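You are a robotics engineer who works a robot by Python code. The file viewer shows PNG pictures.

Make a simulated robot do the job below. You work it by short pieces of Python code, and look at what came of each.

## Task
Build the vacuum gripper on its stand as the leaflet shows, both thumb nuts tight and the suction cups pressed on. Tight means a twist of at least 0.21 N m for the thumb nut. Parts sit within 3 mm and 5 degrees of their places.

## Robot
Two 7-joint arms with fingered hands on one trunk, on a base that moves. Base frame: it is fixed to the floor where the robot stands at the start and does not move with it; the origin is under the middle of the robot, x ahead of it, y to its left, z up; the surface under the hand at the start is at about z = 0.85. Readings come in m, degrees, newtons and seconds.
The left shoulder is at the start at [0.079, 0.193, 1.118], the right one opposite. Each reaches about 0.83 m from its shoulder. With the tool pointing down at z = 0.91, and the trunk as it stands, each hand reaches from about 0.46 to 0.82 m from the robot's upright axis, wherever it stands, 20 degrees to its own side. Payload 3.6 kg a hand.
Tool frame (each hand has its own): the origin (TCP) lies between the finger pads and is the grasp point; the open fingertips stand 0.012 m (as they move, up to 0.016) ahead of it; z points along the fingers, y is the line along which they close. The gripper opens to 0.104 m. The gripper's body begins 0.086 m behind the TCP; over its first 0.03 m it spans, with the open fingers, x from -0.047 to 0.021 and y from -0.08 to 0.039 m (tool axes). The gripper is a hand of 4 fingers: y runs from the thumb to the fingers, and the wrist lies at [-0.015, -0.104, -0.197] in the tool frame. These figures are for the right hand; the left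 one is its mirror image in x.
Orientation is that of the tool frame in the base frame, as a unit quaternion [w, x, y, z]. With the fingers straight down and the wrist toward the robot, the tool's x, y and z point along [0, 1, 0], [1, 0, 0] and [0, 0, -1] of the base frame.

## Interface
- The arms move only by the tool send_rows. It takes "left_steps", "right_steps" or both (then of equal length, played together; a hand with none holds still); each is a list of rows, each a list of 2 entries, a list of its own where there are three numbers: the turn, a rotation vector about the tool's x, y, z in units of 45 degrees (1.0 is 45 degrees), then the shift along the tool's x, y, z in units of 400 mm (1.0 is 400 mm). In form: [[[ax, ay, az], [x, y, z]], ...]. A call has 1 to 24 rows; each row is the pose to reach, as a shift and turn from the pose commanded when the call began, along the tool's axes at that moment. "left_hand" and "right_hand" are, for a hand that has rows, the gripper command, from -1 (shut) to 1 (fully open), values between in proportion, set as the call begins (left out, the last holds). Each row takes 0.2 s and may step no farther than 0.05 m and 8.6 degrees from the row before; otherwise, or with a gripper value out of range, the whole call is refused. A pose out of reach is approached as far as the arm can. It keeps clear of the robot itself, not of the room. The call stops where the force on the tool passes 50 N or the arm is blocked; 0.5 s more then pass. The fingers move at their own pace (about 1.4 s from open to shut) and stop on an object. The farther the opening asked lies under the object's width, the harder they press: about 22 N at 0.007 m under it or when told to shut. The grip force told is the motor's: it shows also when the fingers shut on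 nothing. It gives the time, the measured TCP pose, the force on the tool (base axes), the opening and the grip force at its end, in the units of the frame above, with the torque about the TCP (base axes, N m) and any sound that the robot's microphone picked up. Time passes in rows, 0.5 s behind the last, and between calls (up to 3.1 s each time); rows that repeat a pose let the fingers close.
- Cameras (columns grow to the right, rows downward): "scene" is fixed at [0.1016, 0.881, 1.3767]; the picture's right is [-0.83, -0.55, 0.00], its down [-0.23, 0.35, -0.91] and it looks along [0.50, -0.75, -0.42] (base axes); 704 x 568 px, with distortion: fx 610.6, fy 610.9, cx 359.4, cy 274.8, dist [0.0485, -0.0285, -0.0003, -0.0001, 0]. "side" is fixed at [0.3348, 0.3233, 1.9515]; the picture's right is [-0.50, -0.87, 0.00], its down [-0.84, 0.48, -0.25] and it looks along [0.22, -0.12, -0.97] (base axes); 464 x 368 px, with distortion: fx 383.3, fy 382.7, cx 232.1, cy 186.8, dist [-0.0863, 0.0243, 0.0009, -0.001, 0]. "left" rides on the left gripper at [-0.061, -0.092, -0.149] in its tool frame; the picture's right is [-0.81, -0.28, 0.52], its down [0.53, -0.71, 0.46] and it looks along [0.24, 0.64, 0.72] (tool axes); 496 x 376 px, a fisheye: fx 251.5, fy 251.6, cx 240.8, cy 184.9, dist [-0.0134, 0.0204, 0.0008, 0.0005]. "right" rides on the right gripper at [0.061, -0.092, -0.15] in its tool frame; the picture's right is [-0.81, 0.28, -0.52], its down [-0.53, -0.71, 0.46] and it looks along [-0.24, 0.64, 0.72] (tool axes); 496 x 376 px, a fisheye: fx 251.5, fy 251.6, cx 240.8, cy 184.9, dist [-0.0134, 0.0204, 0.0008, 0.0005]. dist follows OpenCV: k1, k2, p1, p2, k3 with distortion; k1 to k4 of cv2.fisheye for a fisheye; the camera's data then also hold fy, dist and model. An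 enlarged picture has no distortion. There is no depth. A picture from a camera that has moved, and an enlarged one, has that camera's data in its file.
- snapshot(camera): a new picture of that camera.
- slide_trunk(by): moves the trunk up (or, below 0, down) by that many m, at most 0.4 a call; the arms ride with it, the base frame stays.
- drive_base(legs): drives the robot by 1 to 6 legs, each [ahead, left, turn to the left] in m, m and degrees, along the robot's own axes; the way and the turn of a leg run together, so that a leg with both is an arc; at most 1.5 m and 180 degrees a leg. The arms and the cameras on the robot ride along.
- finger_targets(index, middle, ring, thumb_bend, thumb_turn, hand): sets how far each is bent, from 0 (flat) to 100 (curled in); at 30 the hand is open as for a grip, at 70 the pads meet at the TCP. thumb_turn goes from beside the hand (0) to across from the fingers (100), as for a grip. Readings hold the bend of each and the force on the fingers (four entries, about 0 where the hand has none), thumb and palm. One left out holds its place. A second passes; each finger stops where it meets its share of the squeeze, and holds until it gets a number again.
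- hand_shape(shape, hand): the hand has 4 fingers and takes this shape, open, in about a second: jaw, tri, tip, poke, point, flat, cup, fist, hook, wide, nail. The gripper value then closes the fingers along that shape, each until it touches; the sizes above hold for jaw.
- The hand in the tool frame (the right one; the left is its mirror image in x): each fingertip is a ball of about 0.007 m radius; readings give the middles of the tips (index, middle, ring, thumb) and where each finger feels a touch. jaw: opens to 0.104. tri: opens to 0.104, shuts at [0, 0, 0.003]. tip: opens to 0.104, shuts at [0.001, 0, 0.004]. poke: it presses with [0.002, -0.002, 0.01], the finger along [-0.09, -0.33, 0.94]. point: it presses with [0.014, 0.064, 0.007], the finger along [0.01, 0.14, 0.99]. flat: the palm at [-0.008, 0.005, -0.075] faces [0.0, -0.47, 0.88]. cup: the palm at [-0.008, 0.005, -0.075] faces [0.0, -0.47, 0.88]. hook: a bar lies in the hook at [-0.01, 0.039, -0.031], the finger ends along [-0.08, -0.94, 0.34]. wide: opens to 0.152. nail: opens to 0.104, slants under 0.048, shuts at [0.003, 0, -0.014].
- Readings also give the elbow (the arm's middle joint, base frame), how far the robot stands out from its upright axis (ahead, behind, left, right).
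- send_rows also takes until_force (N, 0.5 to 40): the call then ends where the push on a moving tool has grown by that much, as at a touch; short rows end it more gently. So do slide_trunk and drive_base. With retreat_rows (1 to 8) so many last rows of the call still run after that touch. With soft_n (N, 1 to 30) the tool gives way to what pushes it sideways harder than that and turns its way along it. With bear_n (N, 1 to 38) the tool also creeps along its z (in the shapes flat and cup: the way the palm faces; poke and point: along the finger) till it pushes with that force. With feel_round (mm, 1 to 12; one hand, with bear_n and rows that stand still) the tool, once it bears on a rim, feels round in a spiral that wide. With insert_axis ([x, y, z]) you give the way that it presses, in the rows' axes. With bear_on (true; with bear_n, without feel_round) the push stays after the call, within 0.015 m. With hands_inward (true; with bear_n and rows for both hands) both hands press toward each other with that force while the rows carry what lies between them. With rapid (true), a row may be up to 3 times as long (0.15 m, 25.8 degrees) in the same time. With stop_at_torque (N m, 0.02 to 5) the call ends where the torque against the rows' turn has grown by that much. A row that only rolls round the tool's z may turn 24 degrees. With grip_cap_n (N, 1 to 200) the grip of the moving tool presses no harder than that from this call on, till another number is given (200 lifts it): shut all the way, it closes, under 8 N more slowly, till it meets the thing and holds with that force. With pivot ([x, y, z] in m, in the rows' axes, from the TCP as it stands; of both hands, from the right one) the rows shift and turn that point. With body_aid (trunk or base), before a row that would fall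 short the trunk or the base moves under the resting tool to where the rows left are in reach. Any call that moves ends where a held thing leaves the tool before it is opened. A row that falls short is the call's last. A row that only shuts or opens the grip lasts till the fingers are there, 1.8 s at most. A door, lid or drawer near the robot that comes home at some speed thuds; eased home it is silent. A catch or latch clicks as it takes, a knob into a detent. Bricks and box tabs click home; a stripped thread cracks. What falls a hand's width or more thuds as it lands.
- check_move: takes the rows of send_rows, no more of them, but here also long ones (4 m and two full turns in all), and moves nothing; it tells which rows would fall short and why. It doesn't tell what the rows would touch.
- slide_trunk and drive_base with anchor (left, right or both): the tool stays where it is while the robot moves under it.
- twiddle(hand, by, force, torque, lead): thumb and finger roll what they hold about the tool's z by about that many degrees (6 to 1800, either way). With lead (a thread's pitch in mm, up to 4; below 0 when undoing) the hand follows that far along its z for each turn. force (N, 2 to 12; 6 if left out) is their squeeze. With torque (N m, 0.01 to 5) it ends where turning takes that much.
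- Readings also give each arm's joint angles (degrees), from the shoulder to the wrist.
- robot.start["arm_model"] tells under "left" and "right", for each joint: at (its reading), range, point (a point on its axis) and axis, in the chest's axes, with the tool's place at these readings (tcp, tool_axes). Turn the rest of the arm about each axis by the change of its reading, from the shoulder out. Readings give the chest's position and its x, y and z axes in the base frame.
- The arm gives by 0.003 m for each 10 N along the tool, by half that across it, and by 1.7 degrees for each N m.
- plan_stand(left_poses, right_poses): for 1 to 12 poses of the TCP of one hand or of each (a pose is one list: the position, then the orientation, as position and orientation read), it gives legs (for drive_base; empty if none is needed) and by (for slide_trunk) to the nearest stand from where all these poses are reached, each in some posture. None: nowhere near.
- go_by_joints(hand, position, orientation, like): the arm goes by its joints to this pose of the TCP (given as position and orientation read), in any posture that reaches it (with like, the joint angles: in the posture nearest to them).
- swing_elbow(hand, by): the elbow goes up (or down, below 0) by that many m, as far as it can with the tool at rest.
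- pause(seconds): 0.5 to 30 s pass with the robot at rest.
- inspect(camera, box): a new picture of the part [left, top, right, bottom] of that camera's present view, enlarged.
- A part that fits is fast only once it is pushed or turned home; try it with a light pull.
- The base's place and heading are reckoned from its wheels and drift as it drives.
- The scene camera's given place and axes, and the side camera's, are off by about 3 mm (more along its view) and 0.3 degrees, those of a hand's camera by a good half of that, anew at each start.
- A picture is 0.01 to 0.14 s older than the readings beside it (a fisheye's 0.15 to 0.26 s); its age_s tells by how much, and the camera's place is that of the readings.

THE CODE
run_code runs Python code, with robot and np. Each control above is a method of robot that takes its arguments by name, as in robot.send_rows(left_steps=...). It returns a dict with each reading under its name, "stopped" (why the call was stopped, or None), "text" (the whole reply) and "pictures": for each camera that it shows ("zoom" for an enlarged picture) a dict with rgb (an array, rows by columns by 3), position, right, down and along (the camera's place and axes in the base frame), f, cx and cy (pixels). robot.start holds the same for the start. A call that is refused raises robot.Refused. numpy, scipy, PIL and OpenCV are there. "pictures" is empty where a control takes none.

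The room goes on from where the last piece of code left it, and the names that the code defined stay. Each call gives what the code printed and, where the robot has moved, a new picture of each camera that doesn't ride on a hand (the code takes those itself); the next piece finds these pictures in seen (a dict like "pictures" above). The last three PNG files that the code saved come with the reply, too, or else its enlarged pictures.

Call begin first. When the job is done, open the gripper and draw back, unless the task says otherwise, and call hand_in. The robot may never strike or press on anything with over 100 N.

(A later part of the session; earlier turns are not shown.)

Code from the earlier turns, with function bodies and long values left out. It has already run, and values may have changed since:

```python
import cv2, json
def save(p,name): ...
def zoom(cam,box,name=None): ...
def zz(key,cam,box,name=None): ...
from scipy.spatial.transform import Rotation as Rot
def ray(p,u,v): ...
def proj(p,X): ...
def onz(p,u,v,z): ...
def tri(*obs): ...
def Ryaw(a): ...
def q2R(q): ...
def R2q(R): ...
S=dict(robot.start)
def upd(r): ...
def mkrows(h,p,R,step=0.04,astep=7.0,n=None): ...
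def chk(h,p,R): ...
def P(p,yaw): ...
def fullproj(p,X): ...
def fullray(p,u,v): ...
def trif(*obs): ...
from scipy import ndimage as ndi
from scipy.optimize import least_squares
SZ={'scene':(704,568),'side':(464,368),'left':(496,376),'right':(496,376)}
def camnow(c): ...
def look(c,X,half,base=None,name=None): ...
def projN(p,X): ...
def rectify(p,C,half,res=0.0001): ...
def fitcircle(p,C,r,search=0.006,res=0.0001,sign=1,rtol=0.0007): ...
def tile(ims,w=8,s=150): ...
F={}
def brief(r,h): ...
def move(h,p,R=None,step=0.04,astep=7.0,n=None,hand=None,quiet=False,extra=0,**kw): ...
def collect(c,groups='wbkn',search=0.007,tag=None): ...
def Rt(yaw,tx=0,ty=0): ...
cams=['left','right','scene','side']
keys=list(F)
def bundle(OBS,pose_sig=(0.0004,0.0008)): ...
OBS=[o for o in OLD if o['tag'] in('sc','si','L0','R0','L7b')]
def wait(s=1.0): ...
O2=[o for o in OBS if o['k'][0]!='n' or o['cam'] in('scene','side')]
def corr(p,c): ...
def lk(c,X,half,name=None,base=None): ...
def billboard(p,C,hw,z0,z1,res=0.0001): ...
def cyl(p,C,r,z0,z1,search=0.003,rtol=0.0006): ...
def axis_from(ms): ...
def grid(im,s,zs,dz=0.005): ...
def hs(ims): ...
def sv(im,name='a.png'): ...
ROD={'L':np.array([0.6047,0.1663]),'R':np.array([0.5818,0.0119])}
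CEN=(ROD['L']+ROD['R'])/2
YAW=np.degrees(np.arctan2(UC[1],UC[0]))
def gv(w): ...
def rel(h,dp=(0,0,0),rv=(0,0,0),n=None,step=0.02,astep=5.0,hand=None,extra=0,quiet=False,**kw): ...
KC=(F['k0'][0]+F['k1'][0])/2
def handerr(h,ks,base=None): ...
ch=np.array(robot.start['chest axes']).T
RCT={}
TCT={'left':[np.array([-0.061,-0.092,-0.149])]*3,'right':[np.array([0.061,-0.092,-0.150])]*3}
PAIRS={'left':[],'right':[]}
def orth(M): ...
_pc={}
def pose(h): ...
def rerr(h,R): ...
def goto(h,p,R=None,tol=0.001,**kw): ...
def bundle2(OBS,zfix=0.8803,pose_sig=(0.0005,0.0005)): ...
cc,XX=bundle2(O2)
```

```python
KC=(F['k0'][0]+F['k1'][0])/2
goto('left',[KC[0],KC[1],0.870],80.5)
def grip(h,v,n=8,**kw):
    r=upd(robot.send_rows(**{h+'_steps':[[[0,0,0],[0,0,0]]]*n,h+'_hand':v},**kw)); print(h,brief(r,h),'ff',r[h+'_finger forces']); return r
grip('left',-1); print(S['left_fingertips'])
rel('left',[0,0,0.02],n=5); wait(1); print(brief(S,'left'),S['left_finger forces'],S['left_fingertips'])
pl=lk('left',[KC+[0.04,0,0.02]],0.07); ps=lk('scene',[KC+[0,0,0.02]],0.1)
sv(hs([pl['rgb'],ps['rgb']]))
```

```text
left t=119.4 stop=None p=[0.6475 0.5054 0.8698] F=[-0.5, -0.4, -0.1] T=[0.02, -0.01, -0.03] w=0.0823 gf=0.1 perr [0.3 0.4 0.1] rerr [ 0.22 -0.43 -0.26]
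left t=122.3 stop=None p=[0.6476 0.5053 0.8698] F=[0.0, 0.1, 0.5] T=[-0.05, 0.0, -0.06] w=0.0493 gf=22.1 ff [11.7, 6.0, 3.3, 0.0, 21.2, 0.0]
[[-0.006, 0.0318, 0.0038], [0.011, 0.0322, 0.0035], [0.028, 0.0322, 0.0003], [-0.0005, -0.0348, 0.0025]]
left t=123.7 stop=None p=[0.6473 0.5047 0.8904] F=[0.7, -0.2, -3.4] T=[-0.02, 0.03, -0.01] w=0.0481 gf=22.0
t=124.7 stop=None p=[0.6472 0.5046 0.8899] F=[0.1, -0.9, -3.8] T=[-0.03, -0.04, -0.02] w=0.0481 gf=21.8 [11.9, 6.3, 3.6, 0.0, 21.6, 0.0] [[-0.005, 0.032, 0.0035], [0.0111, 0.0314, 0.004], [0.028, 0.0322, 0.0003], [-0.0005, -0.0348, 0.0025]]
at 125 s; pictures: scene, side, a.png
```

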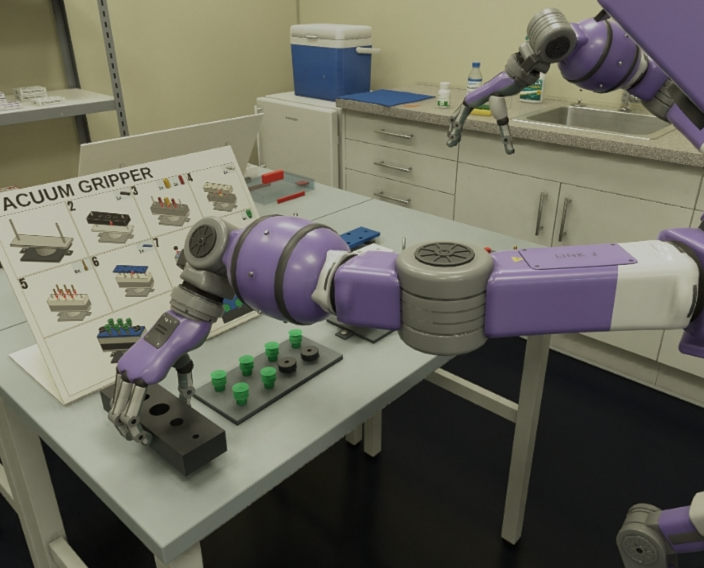

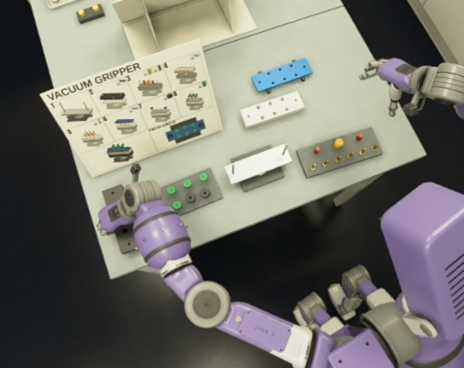

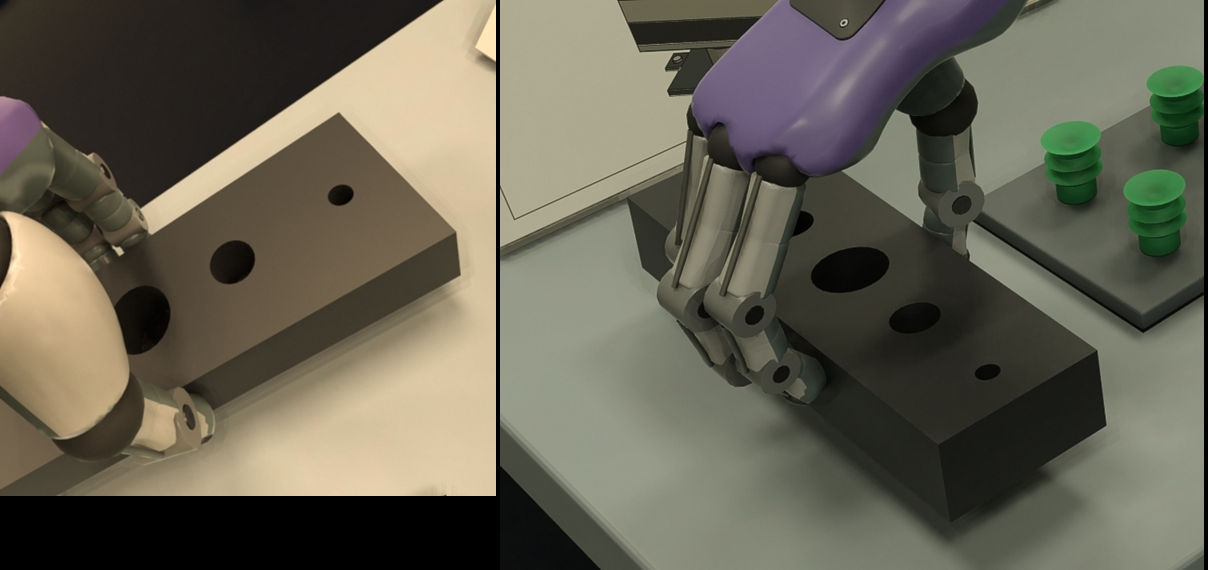

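```python
def box_samples(L,W,H,holes,ds=0.004):
    P_=[];T_=[];N1=[];N2=[]
    def seg(a,b,n1,n2):
        a=np.array(a,float);b=np.array(b,float); n=max(3,int(np.linalg.norm(b-a)/ds))
        for t in np.linspace(0.08,0.92,n) if n<12 else np.linspace(0.02,0.98,n):
            P_.append(a+(b-a)*t);T_.append((b-a)/np.linalg.norm(b-a));N1.append(n1);N2.append(n2)
    for z,nz in((0,1),(-H,-1)):
        for s in(1,-1):
            seg([-L/2,s*W/2,z],[L/2,s*W/2,z],[0,0,nz],[0,s,0]); seg([s*L/2,-W/2,z],[s*L/2,W/2,z],[0,0,nz],[s,0,0])
    for s in(1,-1):
        for t in(1,-1): seg([s*L/2,t*W/2,0],[s*L/2,t*W/2,-H],[s,0,0],[0,t,0])
    for x,y,r in holes:
        for a in np.linspace(0,2*np.pi,24,endpoint=False):
            P_.append([x+r*np.cos(a),y+r*np.sin(a),0]);T_.append([-np.sin(a),np.cos(a),0]);N1.append([0,0,1]);N2.append([0,0,1])
    return [np.array(a,float) for a in(P_,T_,N1,N2)]
def edge_meas(p,Pw,Tw,w_m):
    u,v=projN(p,Pw); u2,v2=projN(p,Pw+Tw*1e-4); t=np.stack([u2-u,v2-v],1); t/=np.linalg.norm(t,axis=1,keepdims=True); nrm=np.stack([-t[:,1],t[:,0]],1)
    sc=p['f']/((Pw-p['position'])@p['along']); w=np.maximum(w_m*sc,2.5)
    if '_f' not in p: p['_f']=cv2.GaussianBlur(np.sqrt(p['rgb'].astype('f4')+8)*16,(0,0),0.8)
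    Wm=int(np.ceil(w.max()))+2; s=np.arange(-Wm,Wm+0.01,0.25); pr=0
    for k in(-1.5,0,1.5):
        pr=pr+cv2.remap(p['_f'],(u[:,None]+nrm[:,:1]*s+k*t[:,:1]).astype('f4'),(v[:,None]+nrm[:,1:]*s+k*t[:,1:]).astype('f4'),cv2.INTER_LINEAR,borderMode=cv2.BORDER_REPLICATE)
    g=np.linalg.norm(ndi.gaussian_filter1d(pr/3,3,axis=1,order=1,mode='nearest'),axis=2)*4
    pk=(g>np.roll(g,1,1))&(g>=np.roll(g,-1,1))&(abs(s)[None]<=w[:,None])
    gw=np.where(pk,np.sqrt(g)*np.exp(-0.5*(s[None]/w[:,None])**2),0); k=gw.argmax(1); gi=g[np.arange(len(k)),k]
    H_,W_=p['rgb'].shape[:2]; ok=(gw.max(1)>0)&(gi>2.0)&(u>3)&(u<W_-4)&(v>3)&(v<H_-4)
    return np.stack([u,v],1)+nrm*s[k][:,None],nrm,ok,sc
def fitpose(ps,mk,t,R,dims=None,ws=(0.003,0.002,0.0012,0.0008,0.0005),free=(1,1,1,1,1,1),show=True,fitdims=False):
    t=np.array(t,float); R=R.copy(); dims=np.array(dims,float) if dims is not None else None
    M0=mk(*dims) if dims is not None else mk
    if fitdims:
        J=[(mk(*(dims+np.eye(len(dims))[i]*1e-7))[0]-M0[0])/1e-7 for i in range(len(dims))]; dd=np.zeros(len(dims))
    P_,T_,N1,N2=M0; P0=P_.copy(); fr=np.array(free,float)
    for w in ws:
      for rep in range(2):
        ms=[]
        for p in ps:
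            Pw=P_@R.T+t; v=p['position']-Pw; v/=np.linalg.norm(v,axis=1,keepdims=True)
            vis=np.maximum(np.sum(v*(N1@R.T),1),np.sum(v*(N2@R.T),1))>0.03
            idx=np.where(vis)[0]; q,n,ok,sc=edge_meas(p,Pw[idx],T_[idx]@R.T,w); ms.append((p,idx[ok],q[ok],n[ok],sc[ok]))
        def res(a):
            Pp=P_+sum(J[i]*a[6+i] for i in range(len(dims))) if fitdims else P_
            a6=a[:6]*fr; Rn=Rot.from_rotvec(a6[3:]).as_matrix()@R; out=[]
            for p,idx,q,n,sc in ms:
                u,v=projN(p,Pp[idx]@Rn.T+t+a6[:3]); out.append(((u-q[:,0])*n[:,0]+(v-q[:,1])*n[:,1])/sc*1000)
            return np.concatenate(out+[a*1.0])
        s=least_squares(res,np.zeros(6+(len(dims) if fitdims else 0)),loss='cauchy',f_scale=w*1000/5,x_scale=0.001)
        a6=s.x[:6]*fr; t=t+a6[:3]; R=Rot.from_rotvec(a6[3:]).as_matrix()@R
        if fitdims: dd=dd+s.x[6:]; P_=P0+sum(J[i]*dd[i] for i in range(len(dims)))
    e=res(s.x); i0=0; ims=[]; info=[]
    for p,idx,q,n,sc in ms:
        ee=e[i0:i0+len(idx)]; i0+=len(idx); info.append((p['cam'],int((abs(ee)<0.25).sum()),round(float(np.median(abs(ee))),3) if len(ee) else None))
        im=p['rgb'].copy(); u,v=projN(p,P_[idx]@R.T+t)
        for a,b,c in zip(u,v,ee): cv2.circle(im,(int(round(a)),int(round(b))),1,(0,255,0) if abs(c)<0.25 else (255,0,0),-1)
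        ims.append(im)
    if show: sv(hs(ims),show if isinstance(show,str) else 'a.png')
    print('fit',t,'eul zyx',np.round(Rot.from_matrix(R).as_euler('ZYX',degrees=True),2),info,(dims+dd if fitdims else ''))
    return t,R
def Rz(a): return Rot.from_euler('z',a,degrees=True).as_matrix()
HW=[(s*0.078,0,0.0038) for s in(1,-1)]+[(x,y,0.0064) for x in(-.04,0,.04) for y in(.018,-.018)]
HB=[(s*0.078,0,0.0038) for s in(1,-1)]+[(x,y,0.0045) for x in(-.04,0,.04) for y in(.018,-.018)]
HK=[(s*0.078,0,0.0038) for s in(1,-1)]+[(0,0,0.0124),(0.038,0,0.0079),(-0.038,0,0.0079)]
def axyaw(a,b): d=F[a][0]-F[b][0]; return np.degrees(np.arctan2(d[1],d[0]))
WC=(F['w0'][0]+F['w1'][0])/2; BC=(F['b0'][0]+F['b1'][0])/2
ps=[lk(c,[F['w0'][0],F['w1'][0]],0.04) for c in('side','right')]
tw,Rw=fitpose(ps,lambda L,W,H:box_samples(L,W,H,HW),WC,Rz(axyaw('w0','w1')),dims=(0.19,0.058,0.03),fitdims=True,show='b.png')
ps=[lk(c,[F['b0'][0],F['b1'][0]],0.04) for c in('side','right')]
tb,Rb=fitpose(ps,lambda L,W,H:box_samples(L,W,H,HB),BC,Rz(axyaw('b0','b1')),dims=(0.19,0.058,0.008),fitdims=True,show=False)
MK=box_samples(0.19,0.058,0.03,HK)
pl=lk('left',[KC+[0.04,0,0.02]],0.07); ps=lk('scene',[KC+[0,0,0.02]],0.1)
tk,Rk=fitpose([pl,ps],MK,KC+[0,0,0.02],Rz(axyaw('k0','k1')))
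tk,Rk=fitpose([pl],MK,tk,Rk,show=False)
```

```text
fit [ 0.7289 -0.0437  0.8785] eul zyx [80.55 -0.55  0.6 ] [('side', 112, 0.461), ('right', 228, 0.153)] [0.1901 0.0595 0.0288]
fit [ 0.8208 -0.138   0.866 ] eul zyx [81.76  0.01 -0.48] [('side', 267, 0.132), ('right', 200, 0.111)] [0.1898 0.058  0.0081]
fit [0.6472 0.5044 0.8992] eul zyx [-8.41  0.98  0.33] [('left', 167, 0.078), ('scene', 238, 0.076)] 
fit [0.6473 0.5046 0.8988] eul zyx [-8.4   0.96  0.18] [('left', 175, 0.031)]
at 125 s; pictures: b.png, a.png
```

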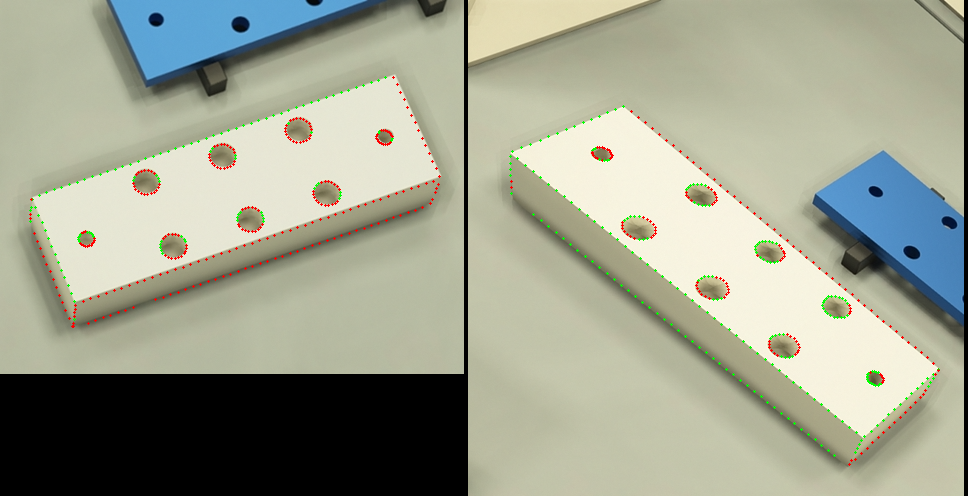

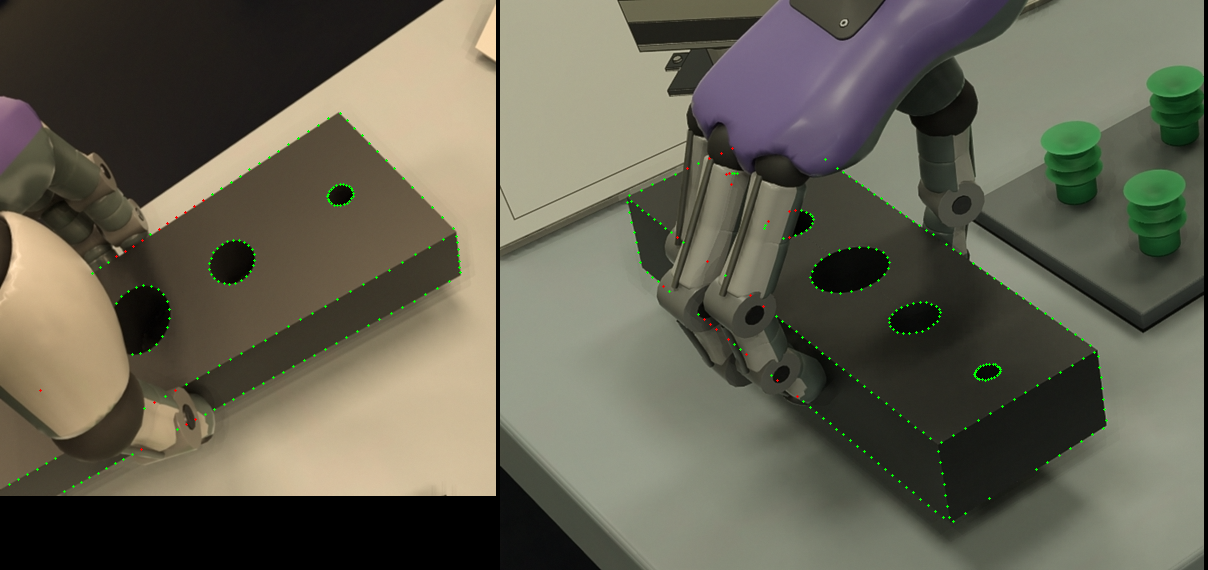

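```python
HOLD={}
def sethold(h,t,R):
    p,Rt_=pose(h); HOLD[h]=(Rt_.T@(t-p),Rt_.T@R)
def held(h):
    p,Rt_=pose(h); return p+Rt_@HOLD[h][0],Rt_@HOLD[h][1]
def toolfor(h,t,R):
    Rt_=R@HOLD[h][1].T; return np.array(t)-Rt_@HOLD[h][0],Rt_
sethold('left',tk,Rk); print(HOLD)
move('left',[0.62,0.48,1.05],80.5,step=0.025)
move('left',[0.57,0.32,1.06],YAW,step=0.025,astep=5)
RT=Rz(YAW-90)
pt,Rt_=toolfor('left',[*CEN,0.980+0.03+0.012],RT); print(pt)
move('left',pt+[0,0,0.03],Rt_,step=0.025); goto('left',pt,Rt_)
print(S['left_joint angles'],S['left_finger forces'])
save(camnow('left'),'b.png')
t,R=held('left')
pl=lk('left',[[*ROD['R'],0.9],[*ROD['R'],1.02],[*CEN,1.02]],0.04); ps=lk('scene',[[*ROD['R'],0.95],[*ROD['L'],0.9],[*ROD['L'],1.02],[*ROD['R'],1.02]],0.04)
tk,Rk=fitpose([pl],MK,t,R,show='a.png'); tk2,Rk2=fitpose([ps],MK,t,R,show='c.png')
```

```text
{'left': (array([-0.0002, -0.0001, -0.009 ]), array([[-0.9995,  0.0225, -0.0235],
       [ 0.0225,  0.9997, -0.0005],
       [ 0.0235, -0.0011, -0.9997]]))}
left t=126.6 stop=None p=[0.6206 0.4816 1.0507] F=[-1.1, -0.4, -3.6] T=[0.04, -0.02, 0.03] w=0.0478 gf=22.8 err 2.3mm 0.13deg
left t=130.5 stop=None p=[0.5716 0.3179 1.0613] F=[0.3, 0.3, -4.3] T=[-0.01, 0.02, -0.03] w=0.0476 gf=22.2 err 2.9mm 0.48deg
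[0.5934 0.089  1.013 ]
left t=133.0 stop=None p=[0.594  0.0891 1.0436] F=[0.3, -0.2, -4.7] T=[0.01, -0.01, 0.02] w=0.0475 gf=22.2 err 1.1mm 0.27deg
left t=135.9 stop=None p=[0.5944 0.0885 1.0138] F=[0.2, 0.7, -3.4] T=[0.01, 0.02, 0.0] w=0.0474 gf=22.0 perr [ 0.7 -0.4  1.1] rerr [-0.34  0.22  0.3 ]
[125.0, 37.7, -77.3, 99.8, 66.8, -80.3, 53.1] [12.5, 6.0, 2.9, 0.0, 21.5, 0.0]
fit [0.5938 0.0889 1.0227] eul zyx [-97.45   0.24  -0.16] [('left', 169, 0.068)] 
fit [0.5965 0.0847 1.0203] eul zyx [-97.79   0.01  -0.29] [('scene', 206, 0.088)]
at 136 s; pictures: scene, side, b.png, a.png, c.png
```

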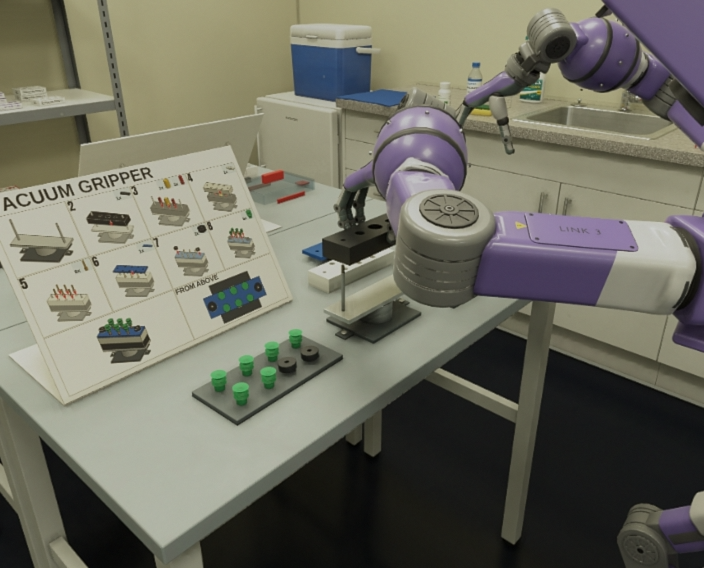

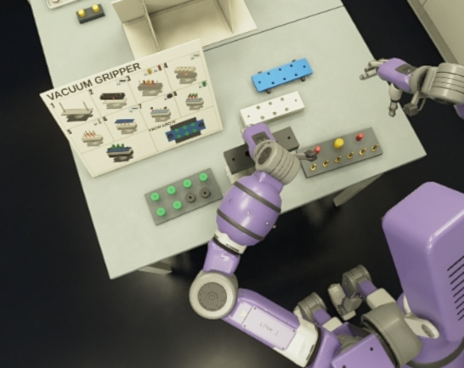

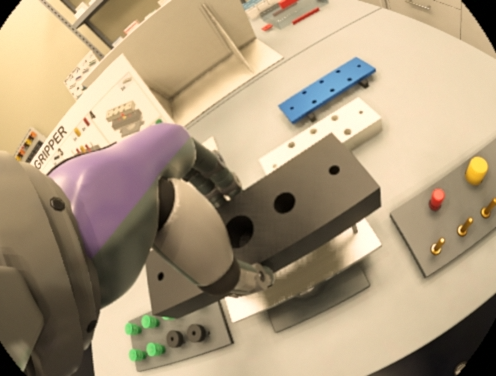

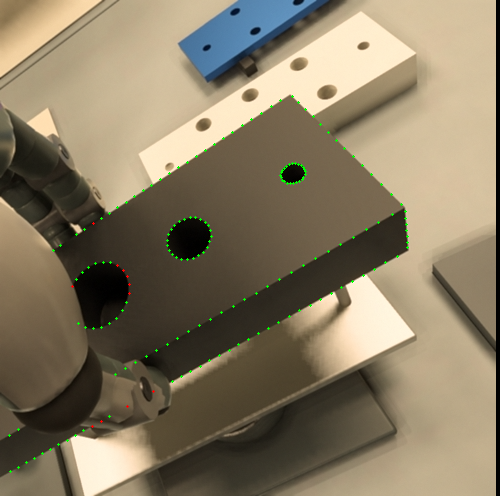

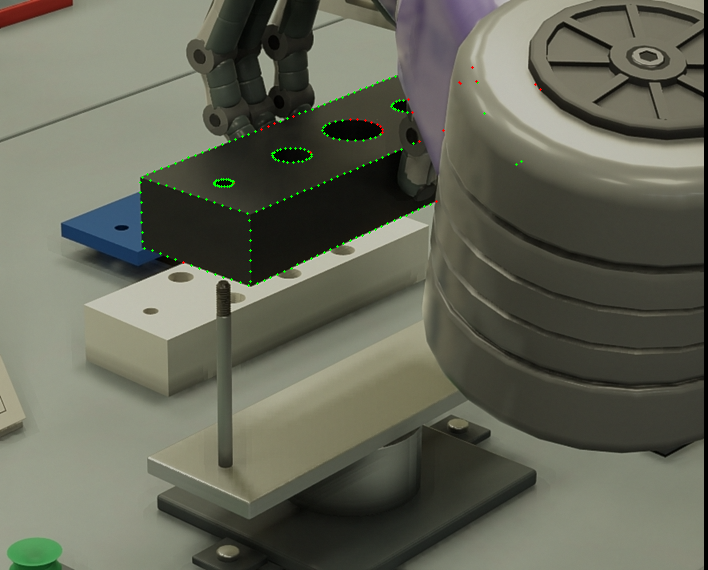

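```python
REG={}
def reg(h,ks,search=0.003,verbose=True):
    """find the hand camera's position error from static holes"""
    base=camnow(h); W,H=SZ[h]; A=np.eye(3)/0.0008**2; b=np.zeros(3); rows=[]
    for g in sorted({k[0] for k in ks}):
        kk=[k for k in ks if k[0]==g and (F[k][0]-base['position'])@base['along']>0.05 and 10<fullproj(base,F[k][0])[0]<W-10 and 10<fullproj(base,F[k][0])[1]<H-10]
        if not kk: continue
        p=corr(look(h,[F[k][0] for k in kk],0.02,base),h)
        for k in kk:
            o=fitcircle(p,F[k][0],F[k][1],search=search,sign=F[k][2])
            if o and o['q']>0.85 and abs(o['r']-F[k][1])<0.0005:
                d=o['X']-p['position']; d/=np.linalg.norm(d); M=np.eye(3)-np.outer(d,d); rows.append((k,M,F[k][0]-p['position']))
    for k,M,v in rows: A+=M/0.00015**2; b+=M@v/0.00015**2
    e=np.linalg.solve(A,b); REG[h]=(S['t'],e)
    if verbose: print('reg',h,np.round(e*1000,2),len(rows),'res',[round(float(np.linalg.norm(M@(v-e)))*1000,2) for k,M,v in rows])
    return e
def lk(c,X,half,name=None,base=None):
    p=look(c,X,half,base,name)
    if p is None: return None
    p=corr(p,c)
    if c in REG and REG[c][0]==S['t']: p['position']=p['position']+REG[c][1]
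    return p
WB=[k for k in F if k[0] in 'wb']
def measblock(M,h,cams_,t,R,show='a.png'):
    ends=[t+R@[0.08,0,0],t-R@[0.08,0,0]]
    ps=[lk(c,ends,0.045) for c in cams_]; ps=[p for p in ps if p is not None]
    return fitpose(ps,M,t,R,show=show)
reg('left',WB)
tk,Rk=measblock(MK,'left',['left'],tk,Rk,False)
tk,Rk=measblock(MK,'left',['scene','side'],tk,Rk,False)
tk,Rk=measblock(MK,'left',['scene','side','left'],tk,Rk)
c0=ROD['L']; ps=[lk(c,[[*c0,0.895],[*c0,0.985]],0.012) for c in ('scene',)]
m=cyl(ps[0],c0,0.003,0.92,0.96); print(m['off'],m['e'])
c0=ROD['R']; ps=[lk(c,[[*c0,0.895],[*c0,0.91]],0.012) for c in ('left',)]
m=cyl(ps[0],c0,0.003,0.90,0.91); print(m['off'],m['e'])
```

```text
reg left [ 0.19  0.17 -1.06] 14 res [0.1, 0.12, 0.02, 0.04, 0.06, 0.06, 0.06, 0.08, 0.05, 0.04, 0.08, 0.07, 0.07, 0.05]
fit [0.5941 0.0889 1.0216] eul zyx [-97.31   0.61  -0.01] [('left', 176, 0.137)] 
fit [0.594  0.0888 1.022 ] eul zyx [-97.44   0.24  -0.4 ] [('scene', 215, 0.056), ('side', 188, 0.171)] 
fit [0.594 0.089 1.022] eul zyx [-97.4    0.29  -0.32] [('scene', 216, 0.061), ('side', 133, 0.148), ('left', 150, 0.219)] 
-0.00010000000000000005 [-0.8168 -0.5769  0.    ]
-0.0004500000000000001 [-0.3814 -0.9244  0.    ]
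at 136 s; pictures: a.png
```

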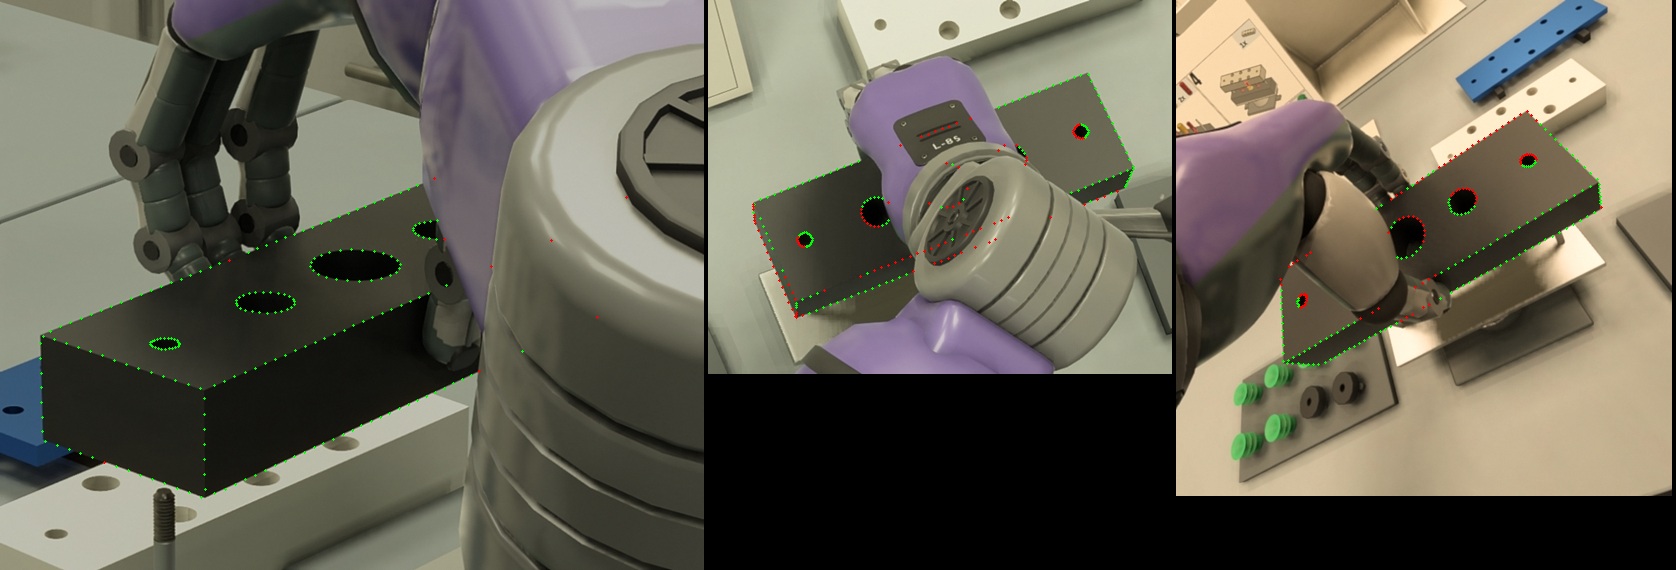

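```python
ROD={'L':np.array([0.6046,0.1665]),'R':np.array([0.5818,0.0122])}
CEN=(ROD['L']+ROD['R'])/2; UA=(ROD['L']-ROD['R']); UA/=np.linalg.norm(UA); UC=np.array([UA[1],-UA[0]]); YAW=np.degrees(np.arctan2(UC[1],UC[0])); RT=Rz(YAW-90)
def trim(h,t,R,tt,RT,**kw):
    p,_=pose(h); dR=RT@R.T; pn=np.array(tt)+dR@(p-t)
    return rel(h,pn-p,Rot.from_matrix(dR).as_rotvec(degrees=True),**kw)
def holeerr(t,R,H=0.03):
    out={}
    for s in(1,-1):
        x=t+R@[s*0.078,0,-H]; k=min(ROD,key=lambda k:np.linalg.norm(ROD[k]-x[:2])); out[k]=np.round((x-[*ROD[k],0.980])*1000,2).tolist()
    return out
tt=np.array([*CEN,1.013]); trim('left',tk,Rk,tt,RT,n=3); wait(1.0)
reg('left',WB); tk,Rk=measblock(MK,'left',['scene','side','left'],tt,RT); print(holeerr(tk,Rk))
```

```text
left t=136.9 stop=None p=[0.5927 0.087  1.003 ] F=[-0.2, 0.7, -3.5] T=[-0.02, 0.0, 0.0] w=0.0475 gf=21.6
reg left [-0.86  0.28  0.52] 14 res [0.05, 0.04, 0.04, 0.01, 0.05, 0.03, 0.01, 0.03, 0.07, 0.05, 0.02, 0.01, 0.04, 0.04]
fit [0.593  0.0896 1.0125] eul zyx [-98.95  -0.34  -0.38] [('scene', 216, 0.066), ('side', 186, 0.14), ('left', 112, 0.269)] 
{'R': [-1.19, 0.17, 2.99], 'L': [0.27, -0.04, 2.07]}
at 138 s; pictures: scene, side, a.png
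```

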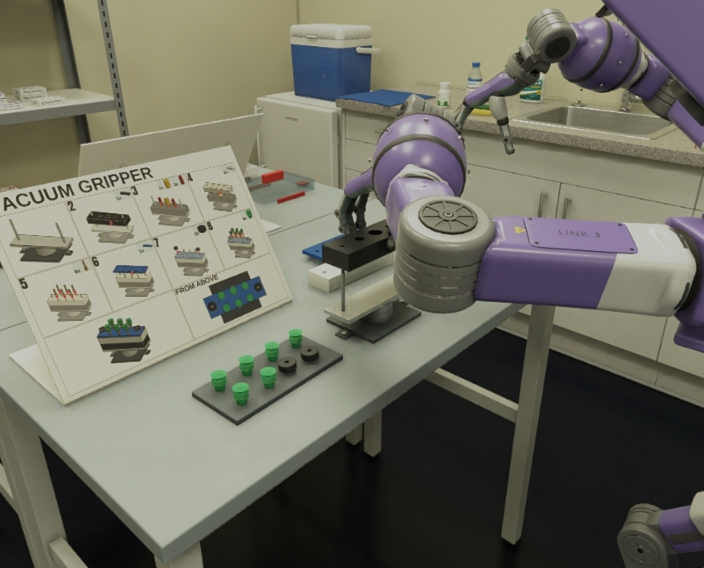

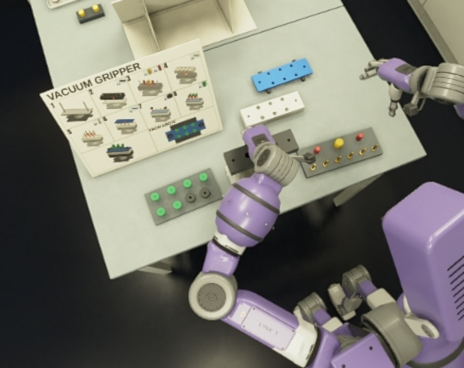

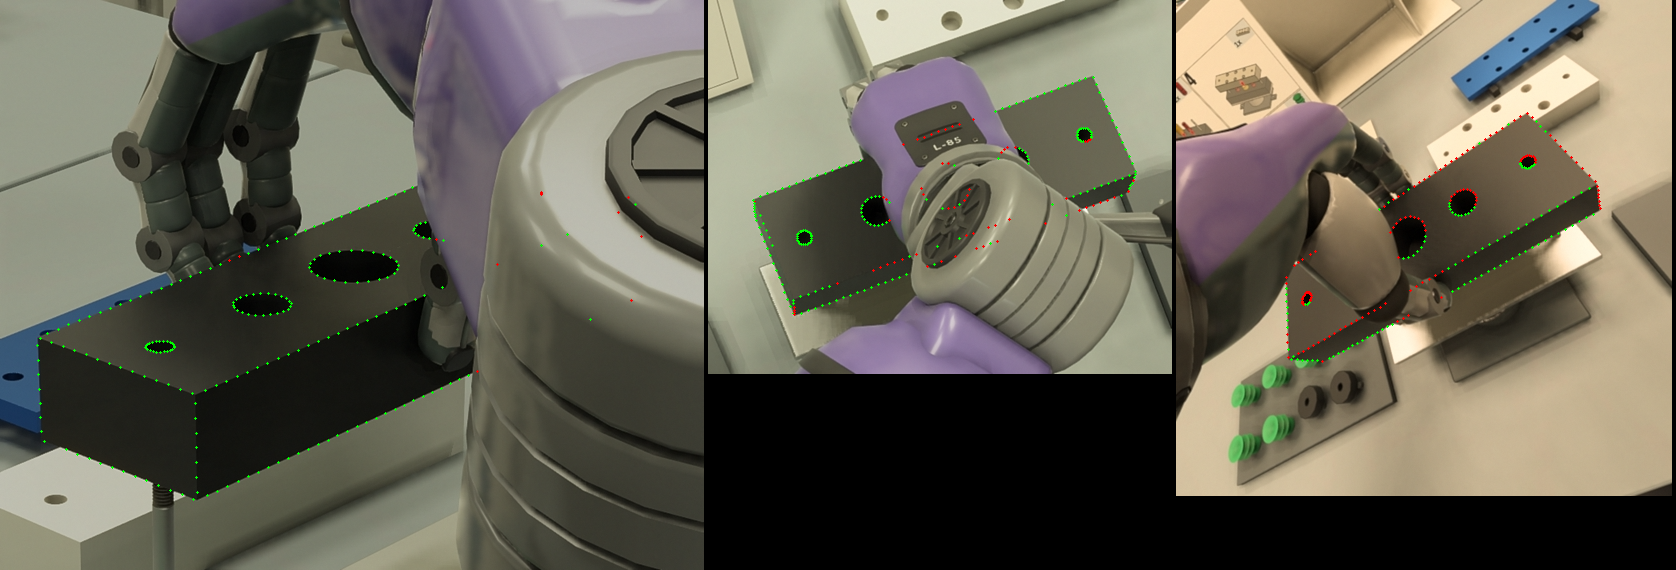

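```python
rel('left',[0.0003,0,0],[0,0,0.3],n=1,quiet=True); wait(0.8)
tk,Rk=measblock(MK,'left',['scene','side'],tk,Rk,False); print(holeerr(tk,Rk))
r=rel('left',[0,0,-0.012],n=12,until_force=4); wait(0.6); print(brief(S,'left'))
tk,Rk=measblock(MK,'left',['scene','side'],tk+[0,0,pose('left')[0][2]+0.009-tk[2]],Rk); print(holeerr(tk,Rk))
```

```text
fit [0.5934 0.0902 1.0121] eul zyx [-99.7   -0.81  -0.14] [('scene', 217, 0.064), ('side', 186, 0.158)] 
{'R': [-1.72, 0.72, 3.24], 'L': [1.77, 0.17, 1.03]}
left t=140.7 stop=stopped in row 6 (left hand): the force on the tool changed by as much as was asked; the commanded pose now lies on the row's line, as far along as the tool got p=[0.5944 0.0889 1.0014] F=[0.4, 0.3, -3.5] T=[0.04, 0.01, 0.0] w=0.0473 gf=21.6
t=141.3 stop=None p=[0.5945 0.0889 1.0015] F=[-0.8, -0.2, -5.1] T=[-0.04, 0.03, 0.04] w=0.0473 gf=22.3
fit [0.5933 0.0904 1.0098] eul zyx [-99.3   -1.53  -0.25] [('scene', 215, 0.07), ('side', 198, 0.176)] 
{'R': [-1.41, 0.48, 1.89], 'L': [1.0, 0.07, -2.26]}
at 141 s; pictures: scene, side, a.png
```

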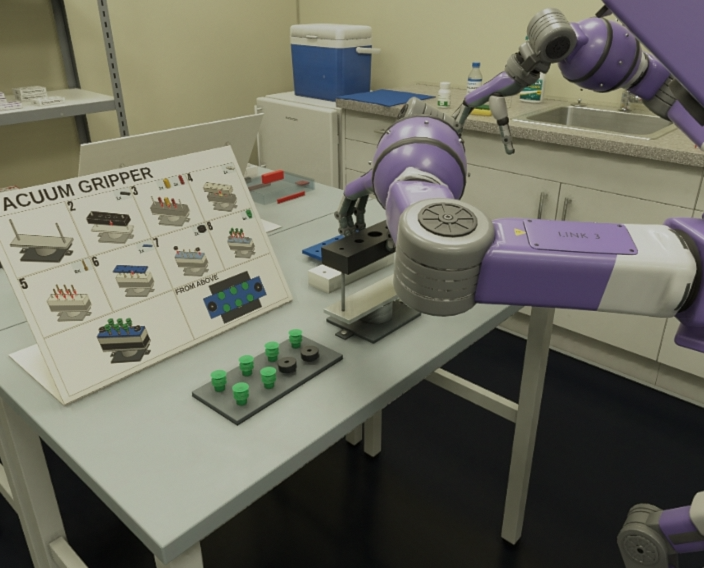

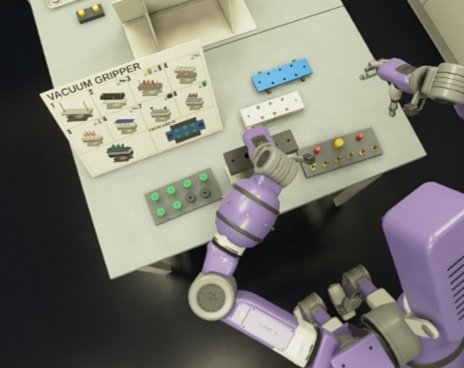

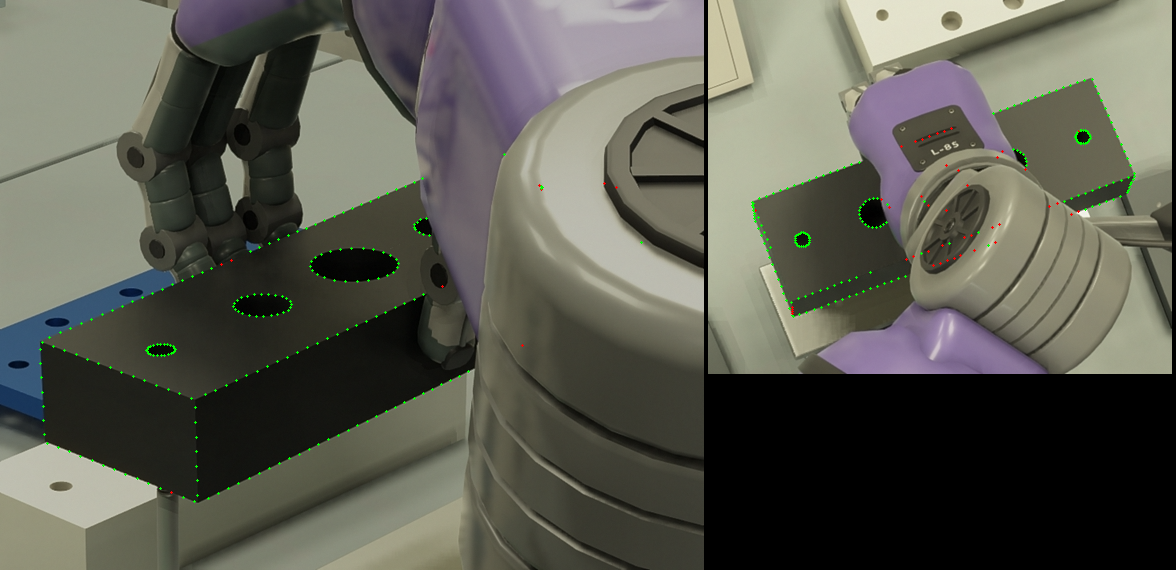

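```python
def inhand(h,t,R):
    p,Rt_=pose(h); return np.round(Rt_.T@(t-p)*1000,1),np.round(Rot.from_matrix((Rt_.T@R)@np.diag([-1,1,-1.])).as_rotvec(degrees=True),2)
print('at grasp',HOLD['left'][0]*1000,Rot.from_matrix(HOLD['left'][1]@np.diag([-1,1,-1.])).as_rotvec(degrees=True))
print('now',inhand('left',tk,Rk),rerr('left',YAW),S['left_fingertips'],S['left_finger forces'])
wait(3)
tk,Rk=measblock(MK,'left',['scene','side'],tk,Rk); print(holeerr(tk,Rk))
print('now',inhand('left',tk,Rk),rerr('left',YAW),S['left_fingertips'],S['left_finger forces'],brief(S,'left'))
```

```text
at grasp [-0.1732 -0.131  -9.0321] [-0.0465  1.3467 -1.2875]
now (array([ 1.1, -0.8, -8.7]), array([ 0.31,  0.65, -0.69])) [-2.16  0.27 -1.59] [[-0.0066, 0.0314, 0.0039], [0.0111, 0.0324, 0.0042], [0.0269, 0.0327, 0.0006], [0.0009, -0.0355, 0.0029]] [12.4, 6.2, 3.1, 0.1, 22.2, 0.1]
fit [0.5933 0.0899 1.0098] eul zyx [-99.07  -0.87  -0.3 ] [('scene', 219, 0.068), ('side', 159, 0.164)] 
{'R': [-0.97, 0.31, 0.97], 'L': [0.81, 0.04, -1.39]}
now (array([ 0.7, -0.7, -8.7]), array([ 0.37,  1.3 , -0.99])) [-2.16  0.25 -1.64] [[-0.0066, 0.0314, 0.0039], [0.0111, 0.0324, 0.0042], [0.0272, 0.0337, 0.0], [0.0006, -0.0341, 0.0027]] [11.9, 6.5, 3.4, 0.1, 21.8, 0.1] t=144.3 stop=None p=[0.5946 0.0888 1.0015] F=[0.4, -0.3, -4.2] T=[0.05, 0.02, 0.03] w=0.0472 gf=22.4
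at 144 s; pictures: scene, side, a.png
```

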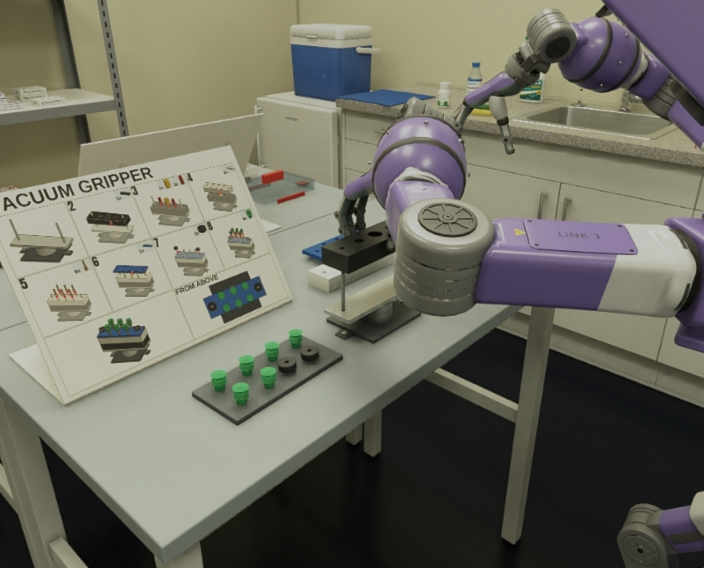

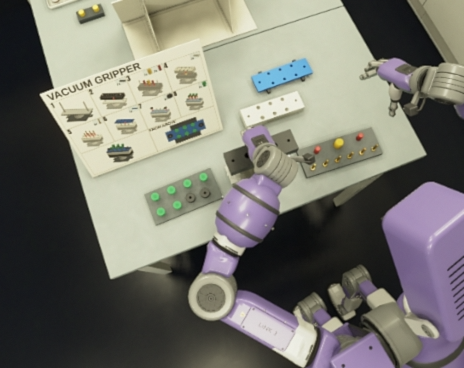

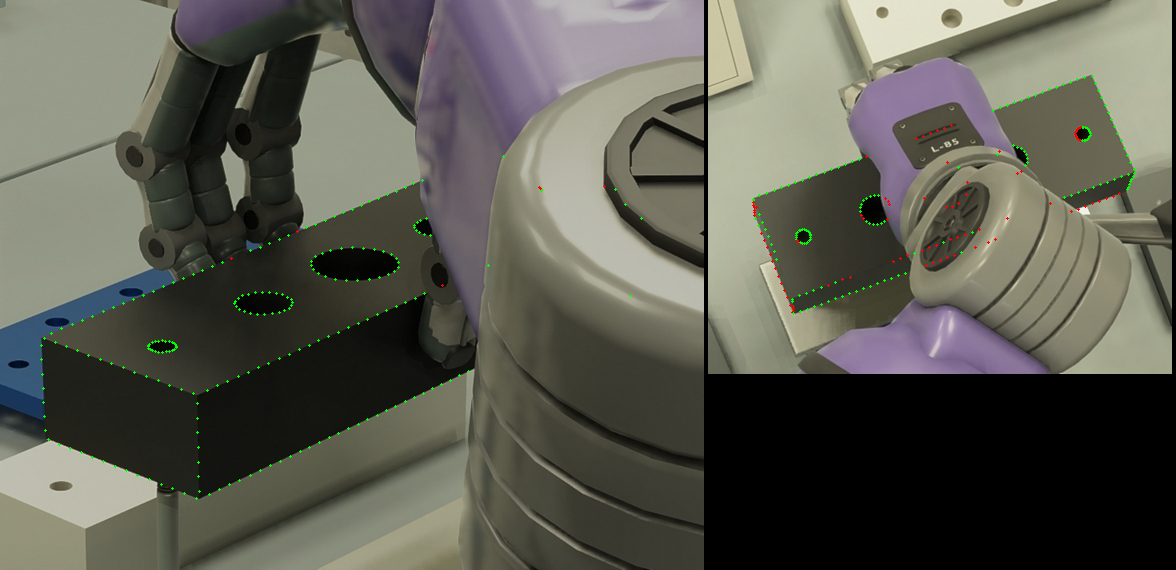

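```python
trim('left',tk,Rk,[*CEN,tk[2]],RT,n=2); wait(0.8)
tk,Rk=measblock(MK,'left',['scene','side'],tk,RT,False); print(holeerr(tk,Rk))
z0=pose('left')[0][2]
r=rel('left',[0,0,-0.012],n=12,until_force=6); wait(0.6); print(brief(S,'left'))
tk,Rk=measblock(MK,'left',['scene','side'],tk+[0,0,pose('left')[0][2]-z0],Rk); print(holeerr(tk,Rk))
```

```text
left t=145.0 stop=None p=[0.5944 0.0888 1.0015] F=[0.3, -0.3, -3.9] T=[0.01, 0.0, -0.01] w=0.0472 gf=21.9
fit [0.5931 0.0898 1.0095] eul zyx [-98.54   0.19   0.08] [('scene', 217, 0.072), ('side', 195, 0.158)] 
{'R': [-0.18, 0.54, -0.7], 'L': [0.18, 0.51, -0.2]}
left t=148.5 stop=None p=[0.5936 0.09   0.9893] F=[0.2, -0.5, -3.8] T=[0.0, -0.04, -0.04] w=0.0474 gf=22.2
t=149.1 stop=None p=[0.5936 0.09   0.9893] F=[-0.4, -0.6, -3.7] T=[0.0, -0.01, -0.07] w=0.0474 gf=21.6
fit [0.5936 0.0896 0.9984] eul zyx [-98.13  -0.37   0.1 ] [('scene', 219, 0.06), ('side', 195, 0.173)] 
{'R': [0.8, 0.03, -11.08], 'L': [0.06, 0.16, -12.09]}
at 149 s; pictures: scene, side, a.png
```

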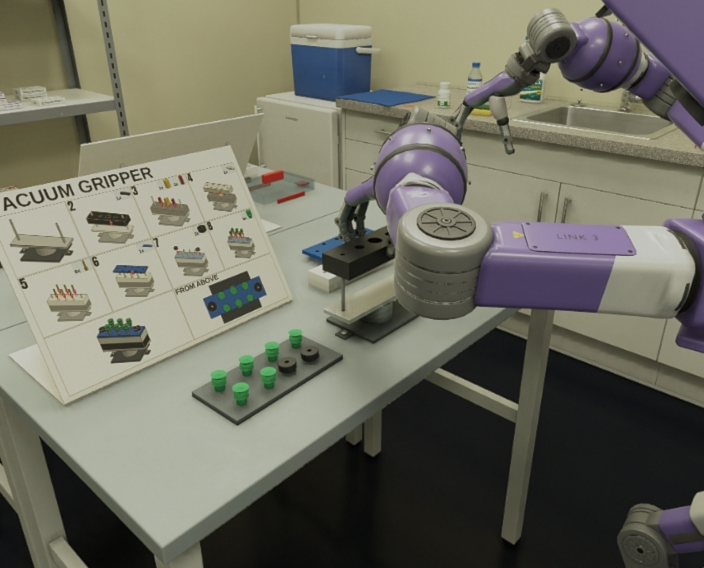

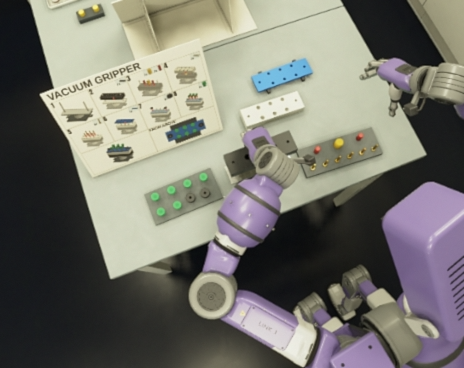

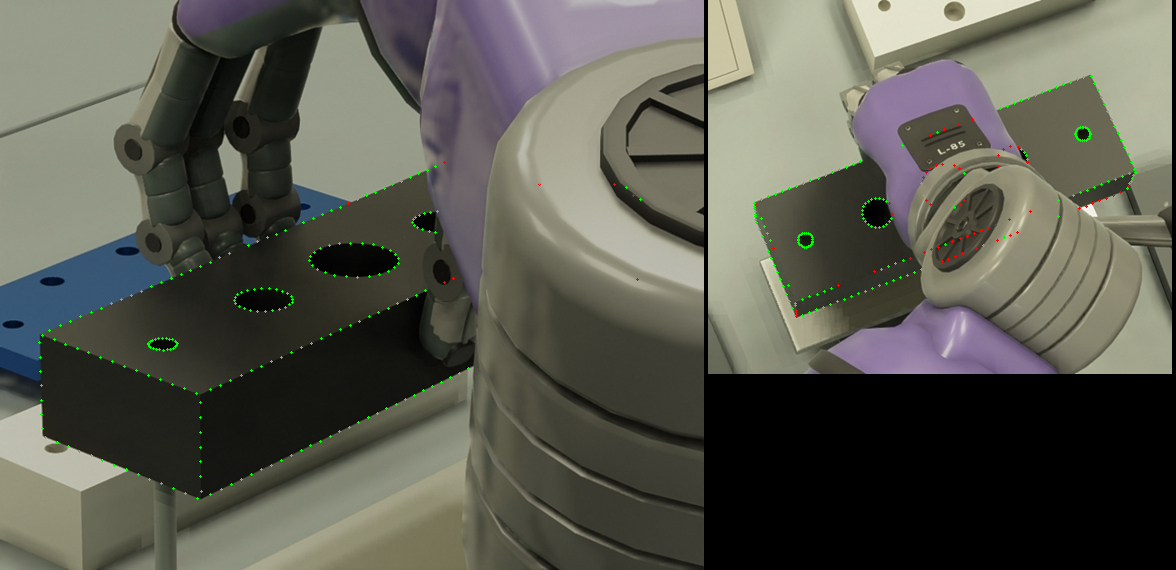

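```python
z0=pose('left')[0][2]
r=rel('left',[0,0,-0.064],n=22,until_force=7); wait(0.5); print(brief(S,'left'))
if not r['stopped']:
    r=rel('left',[0,0,-0.012],n=14,until_force=6); wait(0.6); print(brief(S,'left'))
tk,Rk=measblock(MK,'left',['scene','side'],tk+[0,0,pose('left')[0][2]-z0],Rk); print(holeerr(tk,Rk))
```

```text
left t=153.9 stop=None p=[0.5939 0.0891 0.9248] F=[1.4, -0.2, -4.4] T=[-0.01, -0.04, -0.02] w=0.047 gf=21.6
t=154.4 stop=None p=[0.5939 0.0892 0.9249] F=[-0.1, -0.8, -4.1] T=[-0.01, -0.03, -0.01] w=0.047 gf=22.0
left t=157.3 stop=stopped in row 12 (left hand): the force on the tool changed by as much as was asked; the commanded pose now lies on the row's line, as far along as the tool got p=[0.5932 0.0888 0.9189] F=[0.4, 0.3, 0.0] T=[-0.02, 0.08, -0.02] w=0.0474 gf=21.9
t=157.9 stop=None p=[0.5927 0.0884 0.919 ] F=[-0.1, 0.9, -3.4] T=[-0.02, 0.12, -0.04] w=0.0474 gf=21.9
fit [0.5926 0.089  0.9283] eul zyx [-98.09  -0.    -0.1 ] [('scene', 221, 0.065), ('side', 167, 0.135)] 
{'R': [-0.27, -0.39, -81.67], 'L': [-1.12, -0.24, -81.67]}
at 158 s; pictures: scene, side, a.png
```

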